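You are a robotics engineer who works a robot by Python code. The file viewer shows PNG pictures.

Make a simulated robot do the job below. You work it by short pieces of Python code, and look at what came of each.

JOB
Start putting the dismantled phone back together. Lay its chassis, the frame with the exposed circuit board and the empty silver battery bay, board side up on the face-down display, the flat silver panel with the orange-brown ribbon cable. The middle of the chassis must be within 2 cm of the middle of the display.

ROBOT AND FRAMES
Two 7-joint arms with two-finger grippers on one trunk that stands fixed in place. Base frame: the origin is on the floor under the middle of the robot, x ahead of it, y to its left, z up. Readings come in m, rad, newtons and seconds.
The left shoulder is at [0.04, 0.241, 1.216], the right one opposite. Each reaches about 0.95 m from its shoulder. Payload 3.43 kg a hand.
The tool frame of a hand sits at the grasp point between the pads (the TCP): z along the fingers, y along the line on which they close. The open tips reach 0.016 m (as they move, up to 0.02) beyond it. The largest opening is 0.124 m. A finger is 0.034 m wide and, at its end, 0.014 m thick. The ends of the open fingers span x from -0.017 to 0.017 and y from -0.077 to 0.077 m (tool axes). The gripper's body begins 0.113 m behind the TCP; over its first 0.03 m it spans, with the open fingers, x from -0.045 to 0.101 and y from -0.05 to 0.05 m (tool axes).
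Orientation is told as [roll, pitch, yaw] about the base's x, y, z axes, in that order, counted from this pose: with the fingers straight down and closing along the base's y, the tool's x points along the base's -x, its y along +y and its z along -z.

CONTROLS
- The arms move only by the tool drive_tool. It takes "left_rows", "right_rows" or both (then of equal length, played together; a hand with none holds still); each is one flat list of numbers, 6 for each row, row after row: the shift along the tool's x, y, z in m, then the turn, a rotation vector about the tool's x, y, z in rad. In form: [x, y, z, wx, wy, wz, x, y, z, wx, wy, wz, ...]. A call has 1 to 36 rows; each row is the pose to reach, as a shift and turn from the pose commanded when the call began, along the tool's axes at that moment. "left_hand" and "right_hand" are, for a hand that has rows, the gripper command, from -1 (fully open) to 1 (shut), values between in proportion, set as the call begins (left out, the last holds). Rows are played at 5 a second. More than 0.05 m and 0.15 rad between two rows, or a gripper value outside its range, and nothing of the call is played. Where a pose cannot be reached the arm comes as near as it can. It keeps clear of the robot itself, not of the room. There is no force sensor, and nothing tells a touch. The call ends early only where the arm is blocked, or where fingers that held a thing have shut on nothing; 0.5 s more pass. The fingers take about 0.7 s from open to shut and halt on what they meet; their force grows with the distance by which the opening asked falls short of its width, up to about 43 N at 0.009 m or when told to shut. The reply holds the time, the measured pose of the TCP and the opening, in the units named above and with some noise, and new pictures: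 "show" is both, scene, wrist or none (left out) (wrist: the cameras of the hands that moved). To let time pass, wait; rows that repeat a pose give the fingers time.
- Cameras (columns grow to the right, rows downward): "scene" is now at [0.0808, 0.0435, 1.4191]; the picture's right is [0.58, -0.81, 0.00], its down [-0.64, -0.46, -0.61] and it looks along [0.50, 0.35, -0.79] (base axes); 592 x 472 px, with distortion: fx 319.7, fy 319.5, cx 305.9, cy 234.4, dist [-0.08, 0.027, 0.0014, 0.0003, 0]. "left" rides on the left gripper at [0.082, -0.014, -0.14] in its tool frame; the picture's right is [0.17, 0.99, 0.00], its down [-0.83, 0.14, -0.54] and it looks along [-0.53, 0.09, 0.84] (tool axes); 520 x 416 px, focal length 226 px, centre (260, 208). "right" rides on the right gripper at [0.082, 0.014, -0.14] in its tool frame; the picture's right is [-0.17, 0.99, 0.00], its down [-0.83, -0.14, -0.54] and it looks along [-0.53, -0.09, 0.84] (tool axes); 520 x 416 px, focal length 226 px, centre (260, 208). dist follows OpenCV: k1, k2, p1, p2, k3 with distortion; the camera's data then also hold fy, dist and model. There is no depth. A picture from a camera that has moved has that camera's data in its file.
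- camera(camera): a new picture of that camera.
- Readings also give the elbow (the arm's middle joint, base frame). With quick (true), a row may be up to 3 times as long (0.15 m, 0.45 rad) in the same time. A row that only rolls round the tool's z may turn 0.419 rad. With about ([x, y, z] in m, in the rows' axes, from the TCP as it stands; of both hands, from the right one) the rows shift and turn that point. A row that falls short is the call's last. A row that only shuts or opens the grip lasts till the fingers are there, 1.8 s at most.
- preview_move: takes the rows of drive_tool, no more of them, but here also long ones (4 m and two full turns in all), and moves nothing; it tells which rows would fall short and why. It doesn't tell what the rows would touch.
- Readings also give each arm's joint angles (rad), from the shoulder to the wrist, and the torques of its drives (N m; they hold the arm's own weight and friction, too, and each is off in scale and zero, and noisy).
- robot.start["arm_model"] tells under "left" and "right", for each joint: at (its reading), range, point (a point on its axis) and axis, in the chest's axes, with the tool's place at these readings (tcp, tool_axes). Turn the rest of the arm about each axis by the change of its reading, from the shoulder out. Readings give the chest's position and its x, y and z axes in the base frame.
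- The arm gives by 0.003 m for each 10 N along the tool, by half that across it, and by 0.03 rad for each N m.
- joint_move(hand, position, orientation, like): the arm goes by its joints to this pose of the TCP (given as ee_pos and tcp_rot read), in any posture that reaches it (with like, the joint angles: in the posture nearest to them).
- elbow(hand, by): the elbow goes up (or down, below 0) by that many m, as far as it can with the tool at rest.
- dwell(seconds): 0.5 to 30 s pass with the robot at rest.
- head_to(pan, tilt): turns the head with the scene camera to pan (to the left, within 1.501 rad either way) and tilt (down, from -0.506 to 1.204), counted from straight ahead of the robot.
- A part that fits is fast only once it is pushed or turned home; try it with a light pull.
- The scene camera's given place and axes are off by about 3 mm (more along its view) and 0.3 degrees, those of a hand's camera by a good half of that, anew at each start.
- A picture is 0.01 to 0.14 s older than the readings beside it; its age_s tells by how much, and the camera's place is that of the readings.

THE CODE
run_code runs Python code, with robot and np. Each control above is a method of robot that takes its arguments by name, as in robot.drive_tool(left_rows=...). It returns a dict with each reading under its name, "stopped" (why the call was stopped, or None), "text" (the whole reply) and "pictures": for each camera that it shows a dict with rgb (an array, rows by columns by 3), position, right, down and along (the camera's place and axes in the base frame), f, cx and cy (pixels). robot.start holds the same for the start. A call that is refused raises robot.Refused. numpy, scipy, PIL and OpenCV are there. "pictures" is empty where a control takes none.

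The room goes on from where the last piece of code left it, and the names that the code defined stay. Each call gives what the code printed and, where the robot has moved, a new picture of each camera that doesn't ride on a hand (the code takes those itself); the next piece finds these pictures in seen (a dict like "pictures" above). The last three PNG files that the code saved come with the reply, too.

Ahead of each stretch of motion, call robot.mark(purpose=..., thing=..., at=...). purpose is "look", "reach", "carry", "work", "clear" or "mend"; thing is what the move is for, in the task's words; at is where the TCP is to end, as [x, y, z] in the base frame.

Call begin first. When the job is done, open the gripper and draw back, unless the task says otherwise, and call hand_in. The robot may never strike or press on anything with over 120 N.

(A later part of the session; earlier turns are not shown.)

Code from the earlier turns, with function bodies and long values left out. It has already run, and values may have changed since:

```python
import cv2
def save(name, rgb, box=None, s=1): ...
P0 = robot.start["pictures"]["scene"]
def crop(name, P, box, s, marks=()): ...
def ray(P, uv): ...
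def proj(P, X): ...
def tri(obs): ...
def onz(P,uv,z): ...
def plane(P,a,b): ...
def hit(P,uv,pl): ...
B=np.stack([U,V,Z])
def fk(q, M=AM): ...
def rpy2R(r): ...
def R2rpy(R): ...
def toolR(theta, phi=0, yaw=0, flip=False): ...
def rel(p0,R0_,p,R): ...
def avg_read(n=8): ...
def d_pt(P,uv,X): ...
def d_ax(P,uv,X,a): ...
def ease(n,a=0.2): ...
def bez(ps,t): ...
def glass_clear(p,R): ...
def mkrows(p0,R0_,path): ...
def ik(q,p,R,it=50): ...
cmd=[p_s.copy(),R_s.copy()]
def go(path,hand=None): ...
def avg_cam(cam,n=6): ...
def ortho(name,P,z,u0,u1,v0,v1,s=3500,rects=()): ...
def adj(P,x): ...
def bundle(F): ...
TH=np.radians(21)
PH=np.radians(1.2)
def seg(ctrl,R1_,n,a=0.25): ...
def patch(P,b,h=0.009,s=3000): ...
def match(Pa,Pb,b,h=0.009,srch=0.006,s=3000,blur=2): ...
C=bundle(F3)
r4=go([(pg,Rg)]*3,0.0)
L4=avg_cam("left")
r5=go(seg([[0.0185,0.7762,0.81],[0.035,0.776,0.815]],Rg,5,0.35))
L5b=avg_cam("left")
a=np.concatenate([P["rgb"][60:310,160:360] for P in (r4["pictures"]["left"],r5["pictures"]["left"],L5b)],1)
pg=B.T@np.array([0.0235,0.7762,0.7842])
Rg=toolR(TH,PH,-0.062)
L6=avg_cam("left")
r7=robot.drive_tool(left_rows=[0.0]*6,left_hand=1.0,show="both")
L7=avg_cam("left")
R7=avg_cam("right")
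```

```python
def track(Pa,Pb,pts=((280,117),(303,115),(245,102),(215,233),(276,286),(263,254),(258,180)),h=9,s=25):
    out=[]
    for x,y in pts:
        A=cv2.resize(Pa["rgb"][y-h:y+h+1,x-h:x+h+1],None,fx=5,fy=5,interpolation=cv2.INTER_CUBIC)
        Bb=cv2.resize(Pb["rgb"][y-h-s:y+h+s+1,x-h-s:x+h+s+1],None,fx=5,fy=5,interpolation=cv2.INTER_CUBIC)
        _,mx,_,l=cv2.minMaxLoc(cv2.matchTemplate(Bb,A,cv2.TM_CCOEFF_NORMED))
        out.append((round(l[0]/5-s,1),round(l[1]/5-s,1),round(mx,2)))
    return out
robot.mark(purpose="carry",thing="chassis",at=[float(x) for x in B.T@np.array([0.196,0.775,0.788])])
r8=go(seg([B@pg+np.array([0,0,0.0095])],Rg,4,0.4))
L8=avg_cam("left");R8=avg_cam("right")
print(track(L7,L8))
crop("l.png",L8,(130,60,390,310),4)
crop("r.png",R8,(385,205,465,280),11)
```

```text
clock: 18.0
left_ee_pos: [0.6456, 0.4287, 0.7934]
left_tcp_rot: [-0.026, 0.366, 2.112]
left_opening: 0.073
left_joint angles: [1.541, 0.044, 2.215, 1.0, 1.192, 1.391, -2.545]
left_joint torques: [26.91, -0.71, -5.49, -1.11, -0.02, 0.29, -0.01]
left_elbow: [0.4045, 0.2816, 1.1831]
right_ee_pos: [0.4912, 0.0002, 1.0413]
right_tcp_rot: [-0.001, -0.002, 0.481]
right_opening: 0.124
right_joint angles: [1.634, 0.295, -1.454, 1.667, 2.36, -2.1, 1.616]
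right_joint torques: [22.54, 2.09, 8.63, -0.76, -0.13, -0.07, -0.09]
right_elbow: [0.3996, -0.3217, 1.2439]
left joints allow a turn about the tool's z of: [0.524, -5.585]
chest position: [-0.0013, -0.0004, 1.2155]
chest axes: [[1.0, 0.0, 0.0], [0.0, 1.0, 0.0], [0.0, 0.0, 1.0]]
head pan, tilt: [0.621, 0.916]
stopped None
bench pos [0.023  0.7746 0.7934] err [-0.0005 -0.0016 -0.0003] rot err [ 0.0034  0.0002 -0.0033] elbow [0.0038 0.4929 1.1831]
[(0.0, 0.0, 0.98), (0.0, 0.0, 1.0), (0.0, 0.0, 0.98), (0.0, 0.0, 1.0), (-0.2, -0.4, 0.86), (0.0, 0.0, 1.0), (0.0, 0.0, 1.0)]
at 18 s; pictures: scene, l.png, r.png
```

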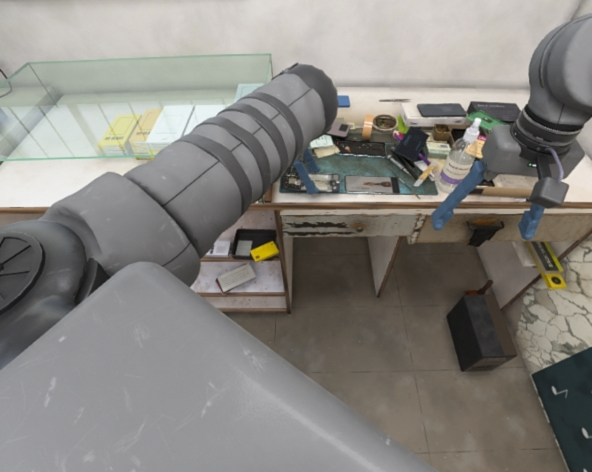

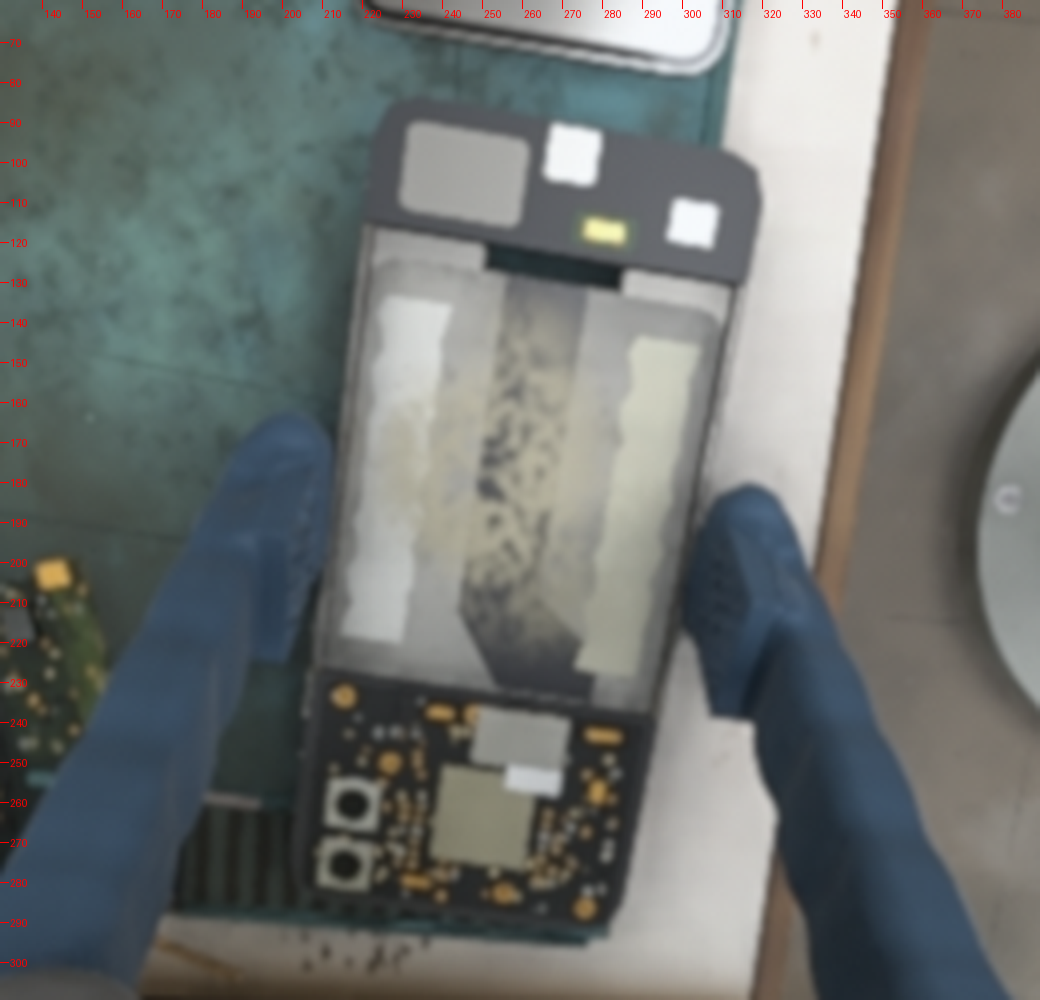

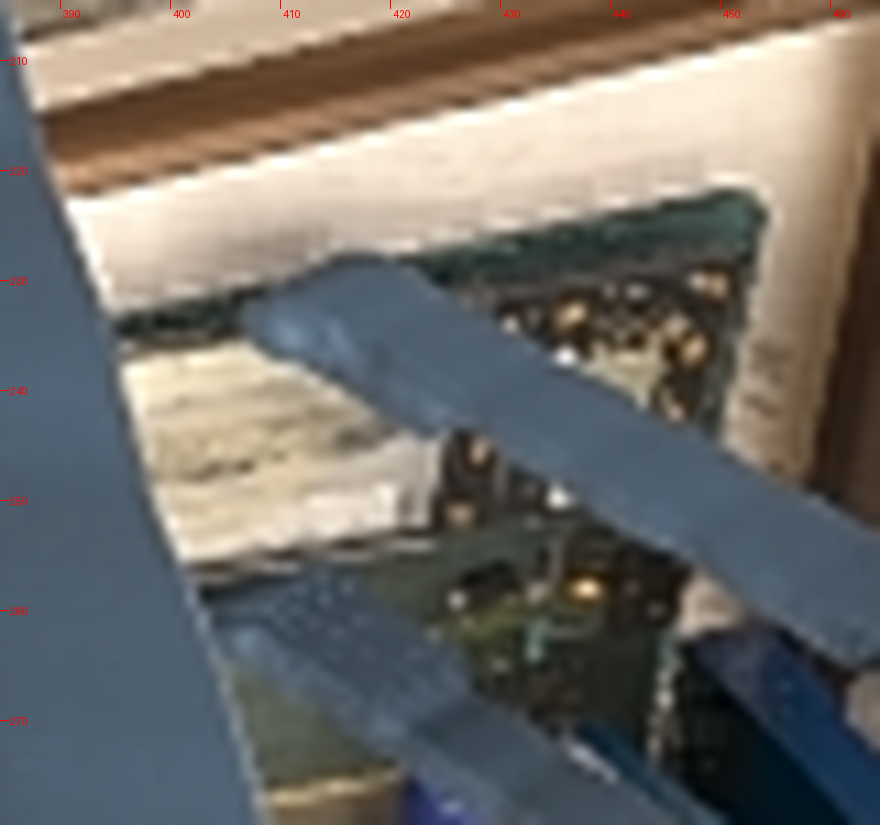

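```python
ortho("o.png",adj(L7,C["l"]),0.7690,-0.08,0.15,0.72,0.84,5500,[(0.0235,0.7765,0.162,0.073,-0.062)])
Rp=toolR(TH,PH,-0.045)
ph=np.array([0.1972,0.7750,0.7955])
path3=seg([[0.03,0.7762,0.807],[0.185,0.775,0.807],ph],Rp,13,0.3)
print(robot.preview_move(left_rows=mkrows(cmd[0],cmd[1],path3+[(B.T@(ph-[0,0,0.008]),Rp)]))["text"])
print(np.array([B@p for p,_ in path3]))
```

```text
every row is in reach
[[0.0242 0.7762 0.7946]
 [0.0271 0.7762 0.7964]
 [0.035  0.7761 0.7987]
 [0.0512 0.776  0.8012]
 [0.0721 0.7759 0.8028]
 [0.0958 0.7757 0.8037]
 [0.1206 0.7755 0.8039]
 [0.1447 0.7753 0.8033]
 [0.1663 0.7752 0.8019]
 [0.1835 0.7751 0.7998]
 [0.1925 0.775  0.7978]
 [0.1961 0.775  0.7963]
 [0.1972 0.775  0.7955]]
at 18 s; pictures: scene, o.png
```

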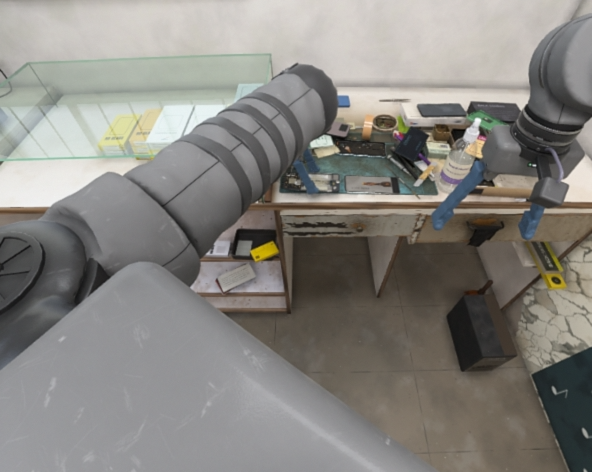

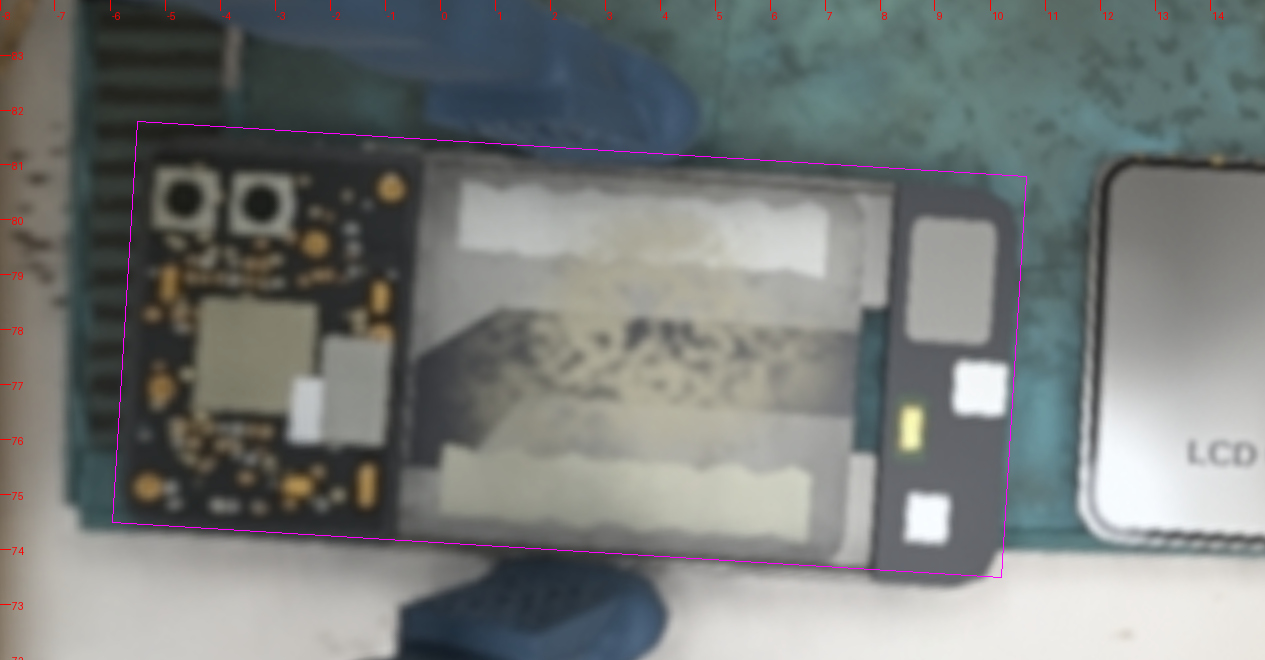

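```python
ph=np.array([0.197,0.7755,0.7955])
robot.mark(purpose="carry",thing="chassis",at=[float(x) for x in B.T@np.array([0.197,0.7755,0.788])])
r9=go(seg([[0.03,0.7762,0.808],[0.185,0.7755,0.808],ph],Rp,13,0.3))
L9=avg_cam("left");R9=avg_cam("right");S9=avg_cam("scene")
print(track(L8,L9))
crop("l.png",L9,(130,40,390,330),4)
crop("r.png",R9,(290,225,380,295),11)
ortho("o.png",adj(L9,C["l"]),0.7690+r9["left_ee_pos"][2]-0.7853,0.08,0.32,0.70,0.85,5000,[(0.197,0.7748,0.159,0.072,-0.045)]);
```

```text
clock: 21.0
left_ee_pos: [0.7443, 0.2891, 0.7973]
left_tcp_rot: [-0.021, 0.37, 2.129]
left_opening: 0.073
left_joint angles: [1.41, -0.037, 2.108, 0.513, 1.19, 1.339, -1.988]
left_joint torques: [28.33, 0.61, -3.11, -1.98, 0.07, -0.08, 0.07]
left_elbow: [0.4011, 0.2564, 1.141]
right_ee_pos: [0.4913, 0.0001, 1.0412]
right_tcp_rot: [-0.001, 0.0, 0.481]
right_opening: 0.124
right_joint angles: [1.634, 0.295, -1.454, 1.667, 2.36, -2.1, 1.616]
right_joint torques: [23.5, 1.7, 8.02, -0.97, -0.13, -0.1, -0.22]
right_elbow: [0.3996, -0.3217, 1.2439]
left joints allow a turn about the tool's z of: [1.047, -4.887]
chest position: [-0.0013, -0.0004, 1.2155]
chest axes: [[1.0, 0.0, 0.0], [0.0, 1.0, 0.0], [0.0, 0.0, 1.0]]
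head pan, tilt: [0.621, 0.916]
stopped None
bench pos [0.1939 0.7746 0.7973] err [-0.0031 -0.0009  0.0018] rot err [-0.0015 -0.0035 -0.0051] elbow [0.0224 0.4755 1.141 ]
[(0.0, 0.0, 1.0), (0.0, 0.0, 1.0), (-0.2, 0.0, 0.97), (0.0, 0.0, 0.99), (0.2, -0.2, 0.91), (0.0, 0.0, 1.0), (0.0, 0.0, 0.99)]
at 21 s; pictures: scene, l.png, r.png, o.png
```

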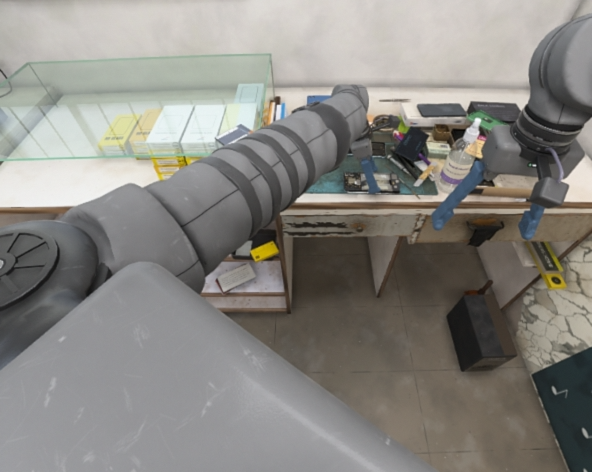

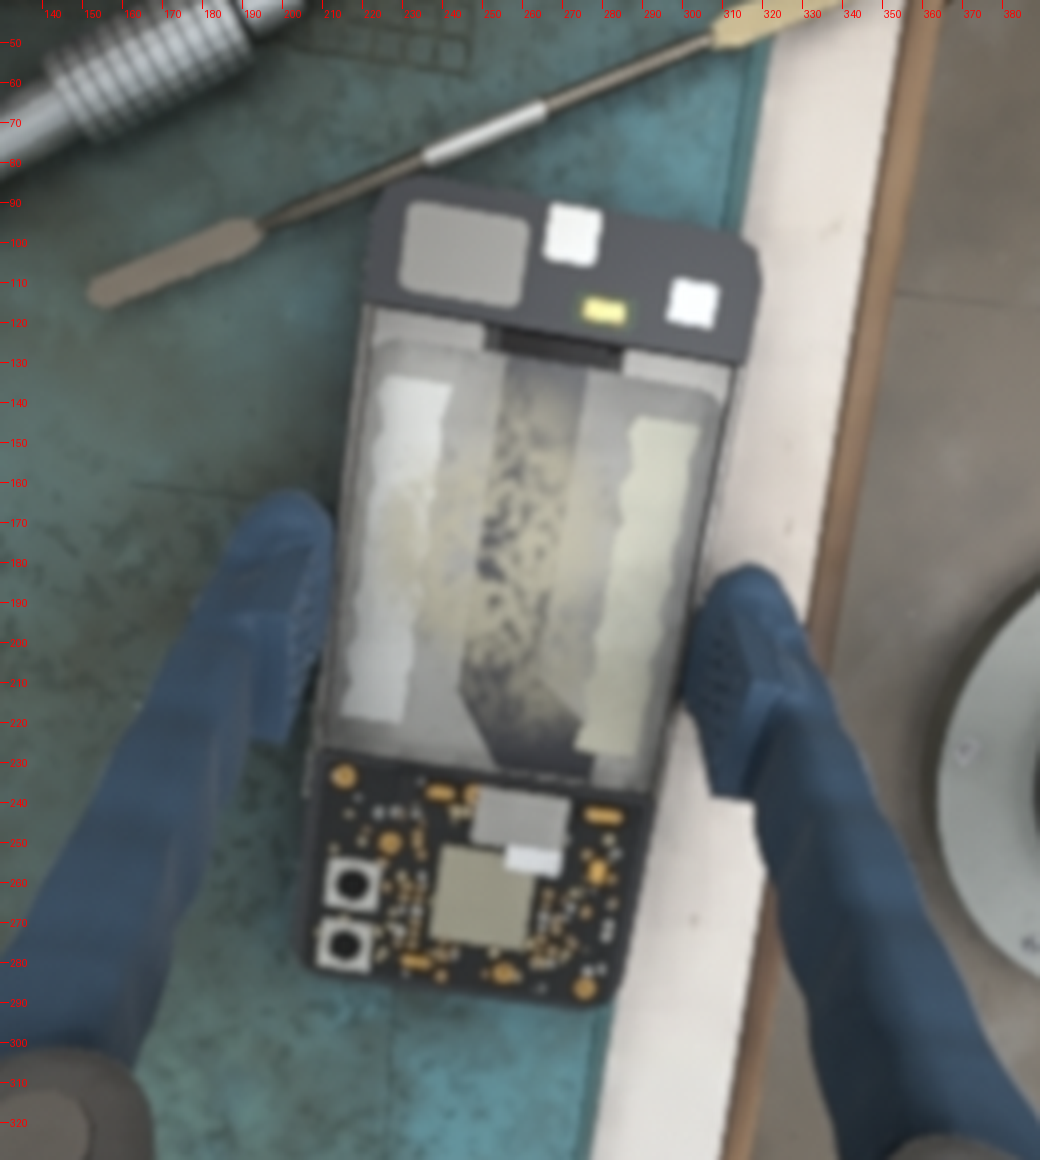

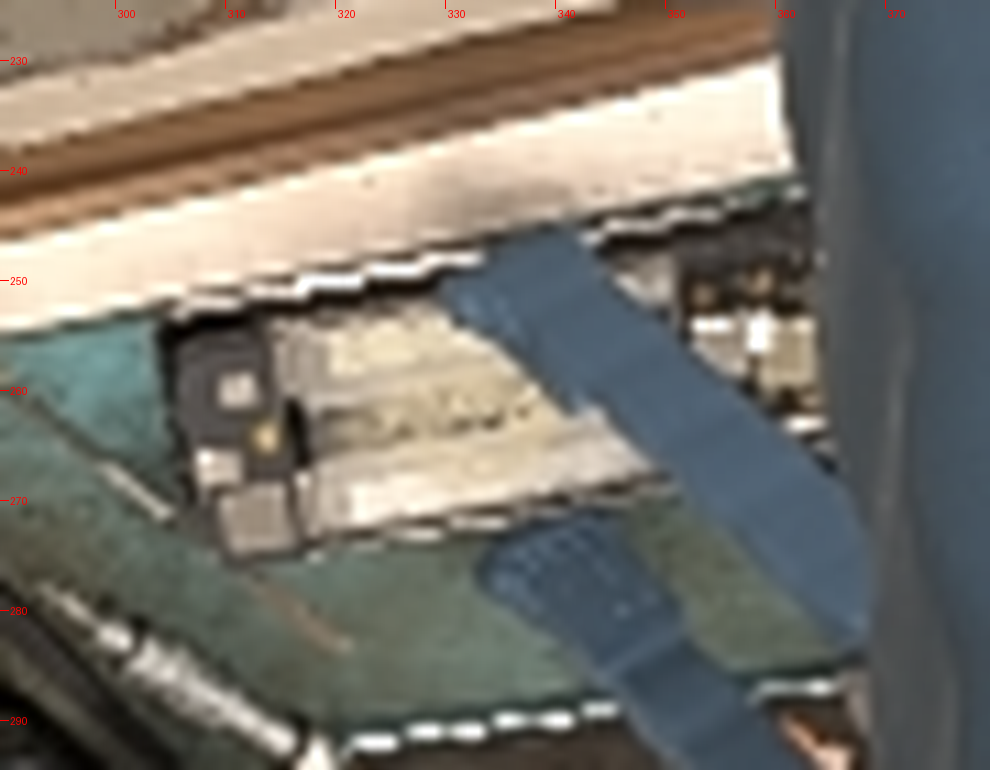

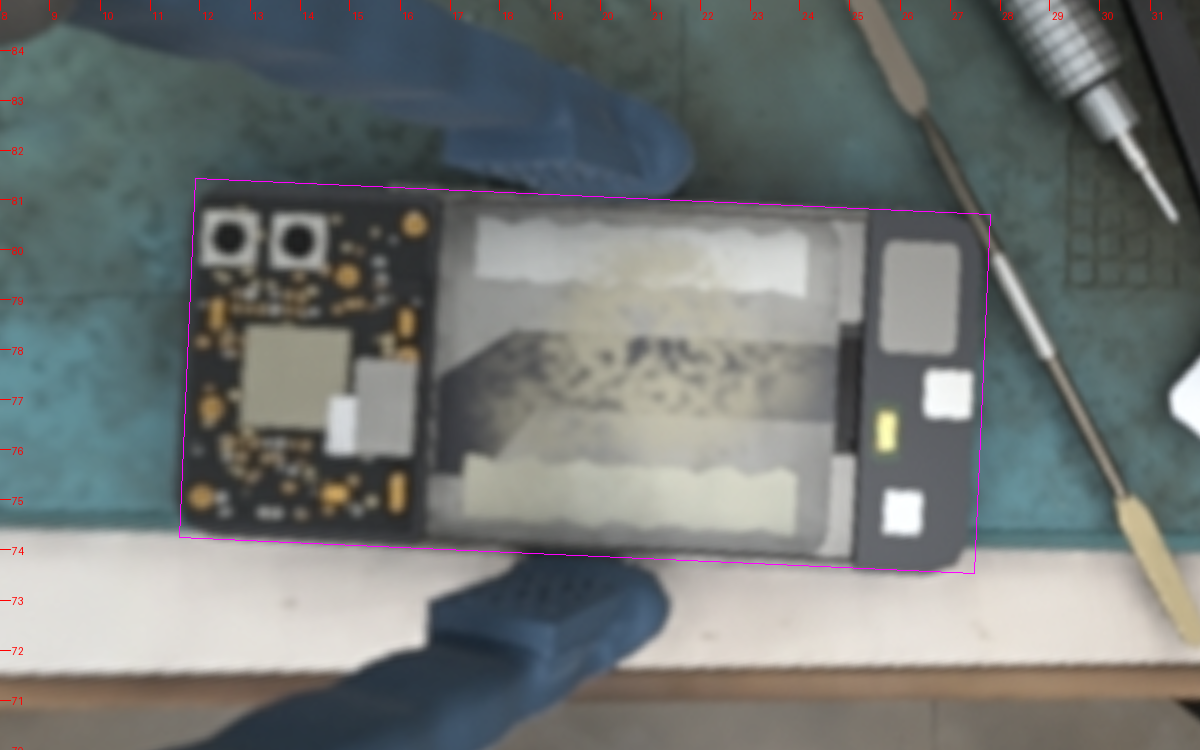

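```python
pp=np.array([0.197,0.7755,0.7870])
r10=go(seg([pp],Rp,4,0.4))
L10=avg_cam("left");R10=avg_cam("right");S10=avg_cam("scene")
print(track(L8,L10))
crop("s.png",S10,(330,155,420,210),12)
crop("r.png",R10,(290,225,380,295),11)
ortho("o.png",adj(L10,C["l"]),0.7690+r10["left_ee_pos"][2]-0.7853,0.08,0.32,0.70,0.85,5000,[(0.197,0.7748,0.159,0.072,-0.045)]);
```

```text
clock: 22.1
left_ee_pos: [0.7461, 0.2891, 0.7877]
left_tcp_rot: [-0.021, 0.37, 2.129]
left_opening: 0.073
left_joint angles: [1.393, -0.023, 2.105, 0.48, 1.192, 1.33, -1.97]
left_joint torques: [28.32, 0.46, -2.92, -2.19, 0.22, -0.04, 0.06]
left_elbow: [0.3973, 0.2589, 1.1355]
right_ee_pos: [0.4913, 0.0002, 1.0413]
right_tcp_rot: [-0.001, -0.002, 0.481]
right_opening: 0.124
right_joint angles: [1.634, 0.295, -1.454, 1.667, 2.36, -2.1, 1.616]
right_joint torques: [22.82, 1.46, 9.17, -0.97, -0.23, -0.03, -0.14]
right_elbow: [0.3996, -0.3217, 1.2439]
left joints allow a turn about the tool's z of: [1.047, -4.887]
chest position: [-0.0013, -0.0004, 1.2155]
chest axes: [[1.0, 0.0, 0.0], [0.0, 1.0, 0.0], [0.0, 0.0, 1.0]]
head pan, tilt: [0.621, 0.916]
stopped None
bench pos [0.195  0.776  0.7877] err [-0.002   0.0005  0.0007] rot err [-0.0015 -0.0035 -0.0051] elbow [0.0181 0.4739 1.1355]
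[(-0.2, -0.2, 0.96), (0.0, 0.0, 1.0), (0.0, 0.0, 0.97), (0.0, 0.0, 0.99), (0.6, -0.2, 0.85), (0.0, 0.0, 1.0), (0.0, 0.0, 0.99)]
at 22 s; pictures: scene, s.png, r.png, o.png
```

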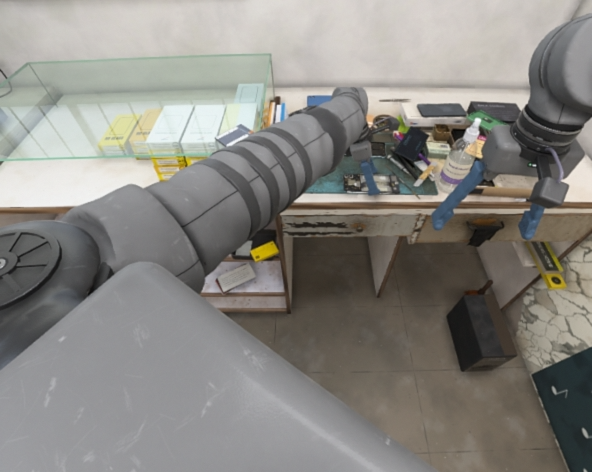

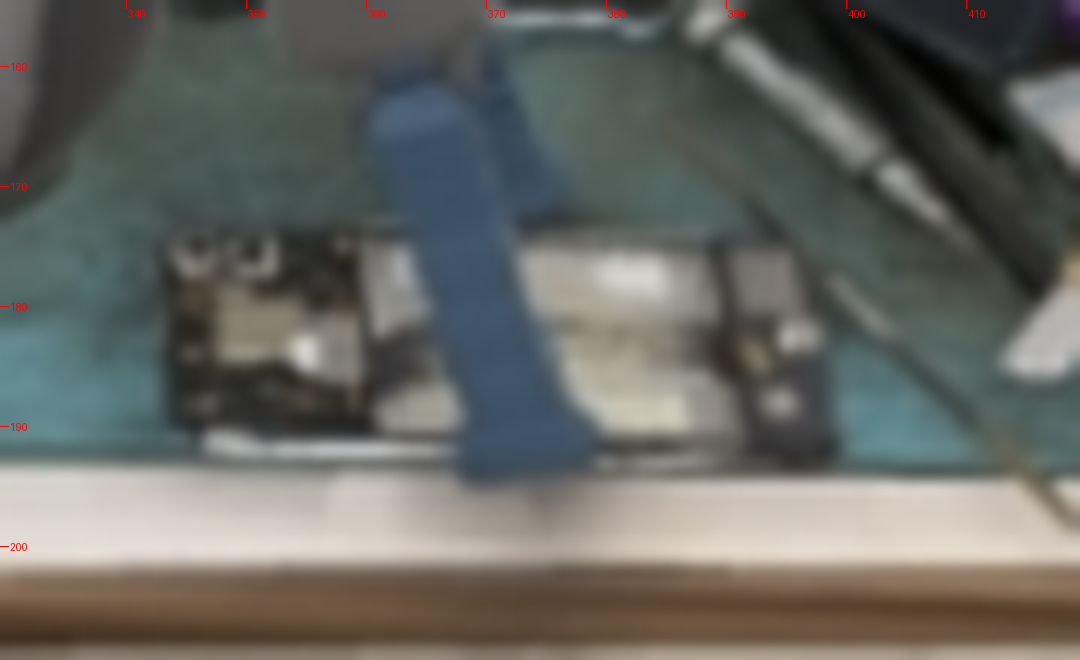

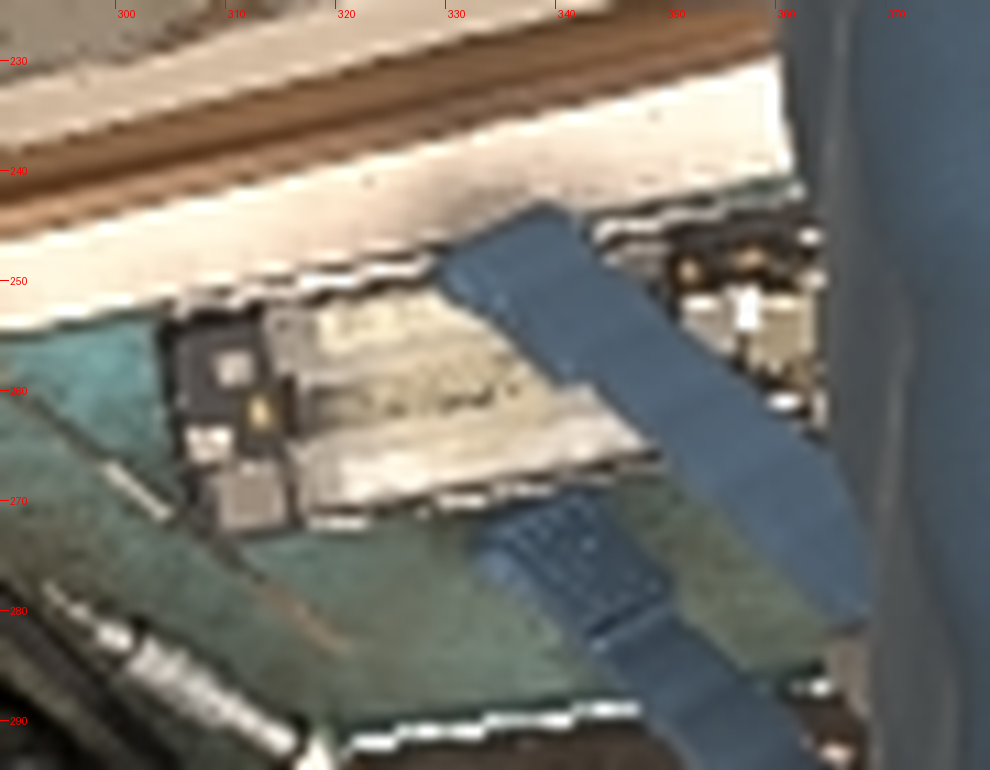

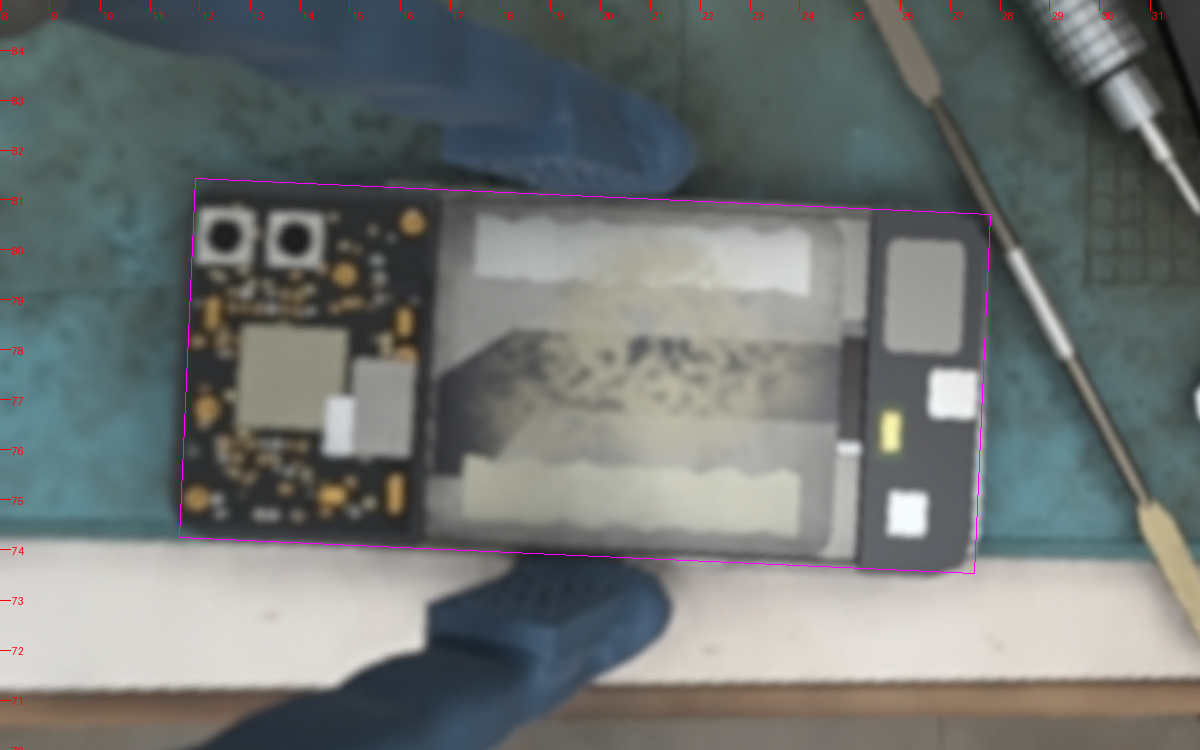

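```python
pe=np.array([0.16,0.745,0.93])
robot.mark(purpose="clear",thing="chassis",at=[float(x) for x in B.T@pe])
r11=robot.drive_tool(left_rows=[0.0]*6,left_hand=-0.6,show="both")
print(r11["clock"],r11["left_opening"],r11["stopped"])
L11=avg_cam("left");tr=track(L10,L11);print(tr)
if r11["left_opening"]>0.092 and max(abs(t[0])+abs(t[1]) for t in tr)<6:
    r12=go(seg([[0.195,0.7755,0.86],pe],Rp,8,0.3),-1.0)
L12=avg_cam("left");R12=avg_cam("right");S12=avg_cam("scene")
save("l.png",L12["rgb"],None,2.5)
a=np.concatenate([P["rgb"][90:215,270:490] for P in (P0,S12)],0);save("s.png",a,None,5)
ortho("o.png",adj(L12,C["l"]),0.772,0.08,0.32,0.70,0.85,5000,[(0.197,0.7748,0.159,0.072,-0.045)]);
```

```text
22.8 0.0994 None
[(0.0, 0.0, 1.0), (0.2, -0.2, 1.0), (1.0, 0.0, 0.98), (0.4, -0.6, 0.98), (0.0, -1.2, 0.99), (0.2, -0.8, 1.0), (0.2, -0.2, 0.99)]
clock: 24.9
left_ee_pos: [0.6994, 0.3006, 0.9292]
left_tcp_rot: [-0.025, 0.368, 2.129]
left_opening: 0.1241
left_joint angles: [1.768, -0.243, 2.15, 1.133, 1.093, 1.499, -2.323]
left_joint torques: [27.14, -0.43, -6.45, -2.03, -0.01, 0.2, 0.08]
left_elbow: [0.3969, 0.18, 1.2717]
right_ee_pos: [0.4912, 0.0002, 1.0413]
right_tcp_rot: [-0.001, 0.0, 0.481]
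right_opening: 0.124
right_joint angles: [1.634, 0.295, -1.454, 1.667, 2.36, -2.1, 1.616]
right_joint torques: [22.84, 1.89, 8.65, -0.58, -0.2, -0.08, -0.14]
right_elbow: [0.3996, -0.3217, 1.2439]
left joints allow a turn about the tool's z of: [0.873, -5.411]
chest position: [-0.0013, -0.0004, 1.2155]
chest axes: [[1.0, 0.0, 0.0], [0.0, 1.0, 0.0], [0.0, 0.0, 1.0]]
head pan, tilt: [0.621, 0.916]
stopped None
bench pos [0.1586 0.7446 0.9292] err [-0.0014 -0.0004 -0.0008] rot err [ 0.0023 -0.0017 -0.0036] elbow [0.0823 0.428  1.2717]
at 25 s; pictures: scene, l.png, s.png, o.png
```

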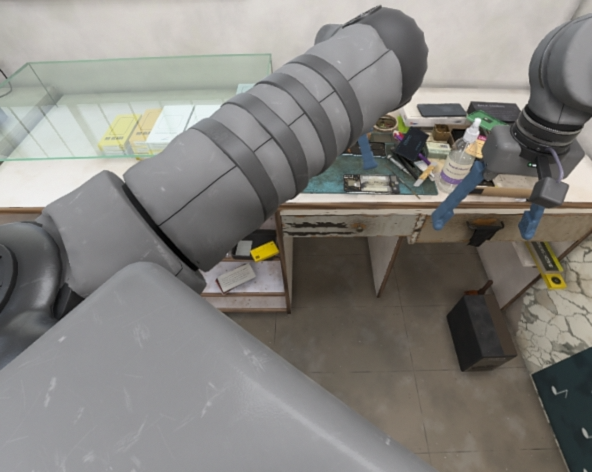

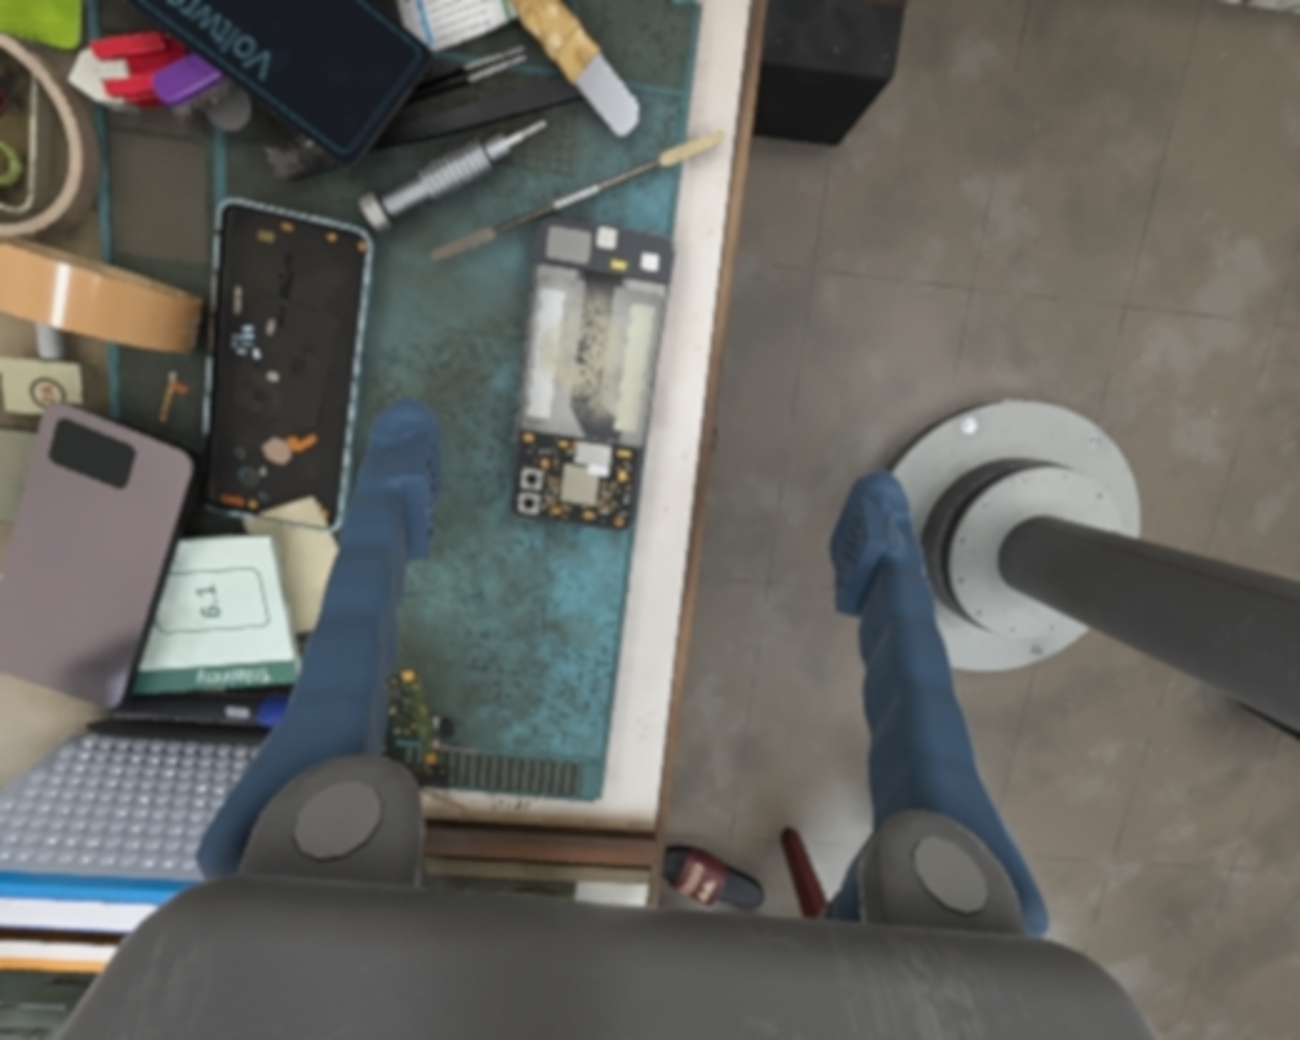

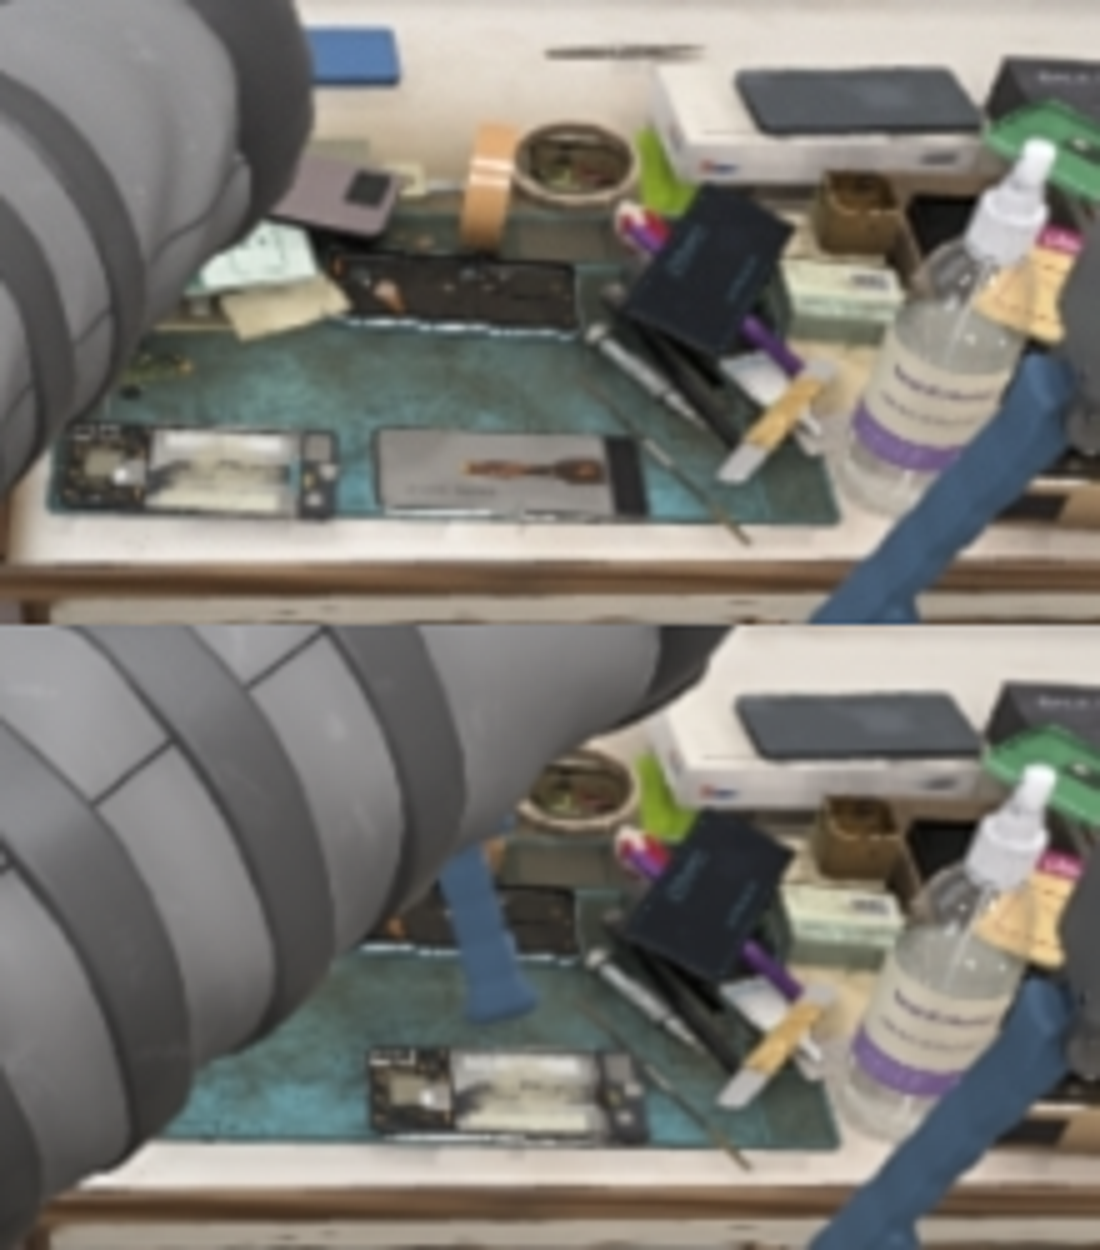

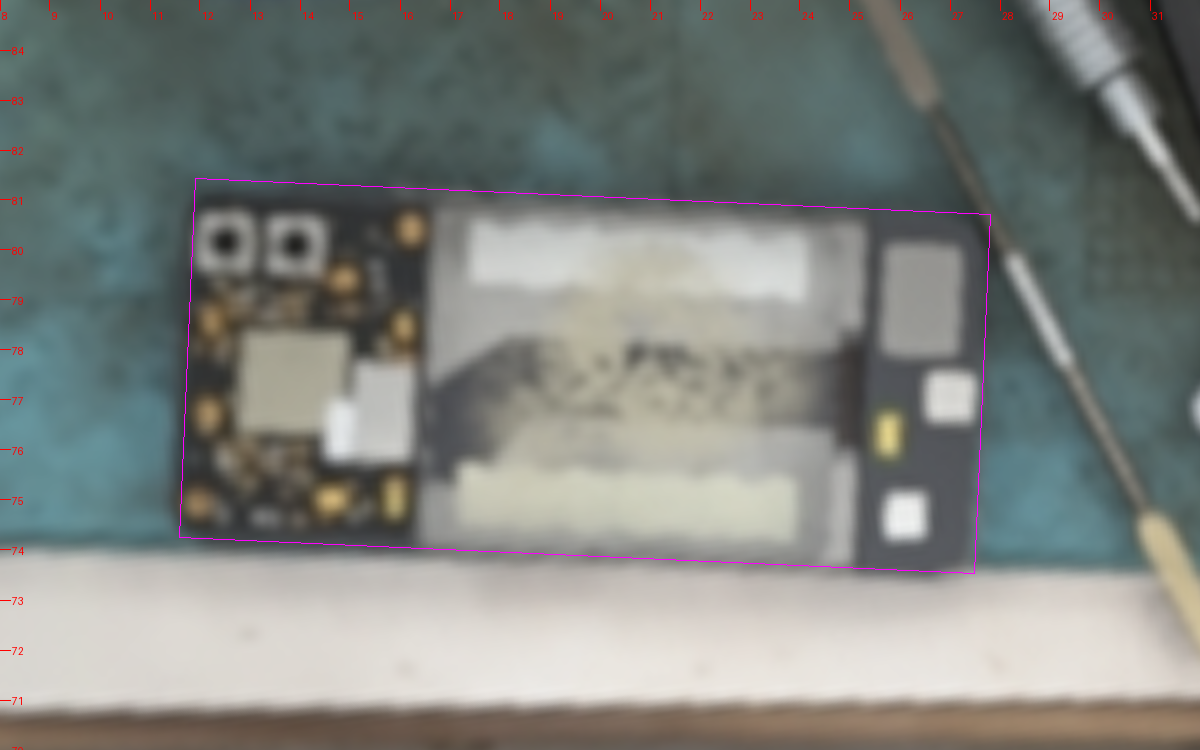

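Request:
hand_in()

```text
Handed in.
```

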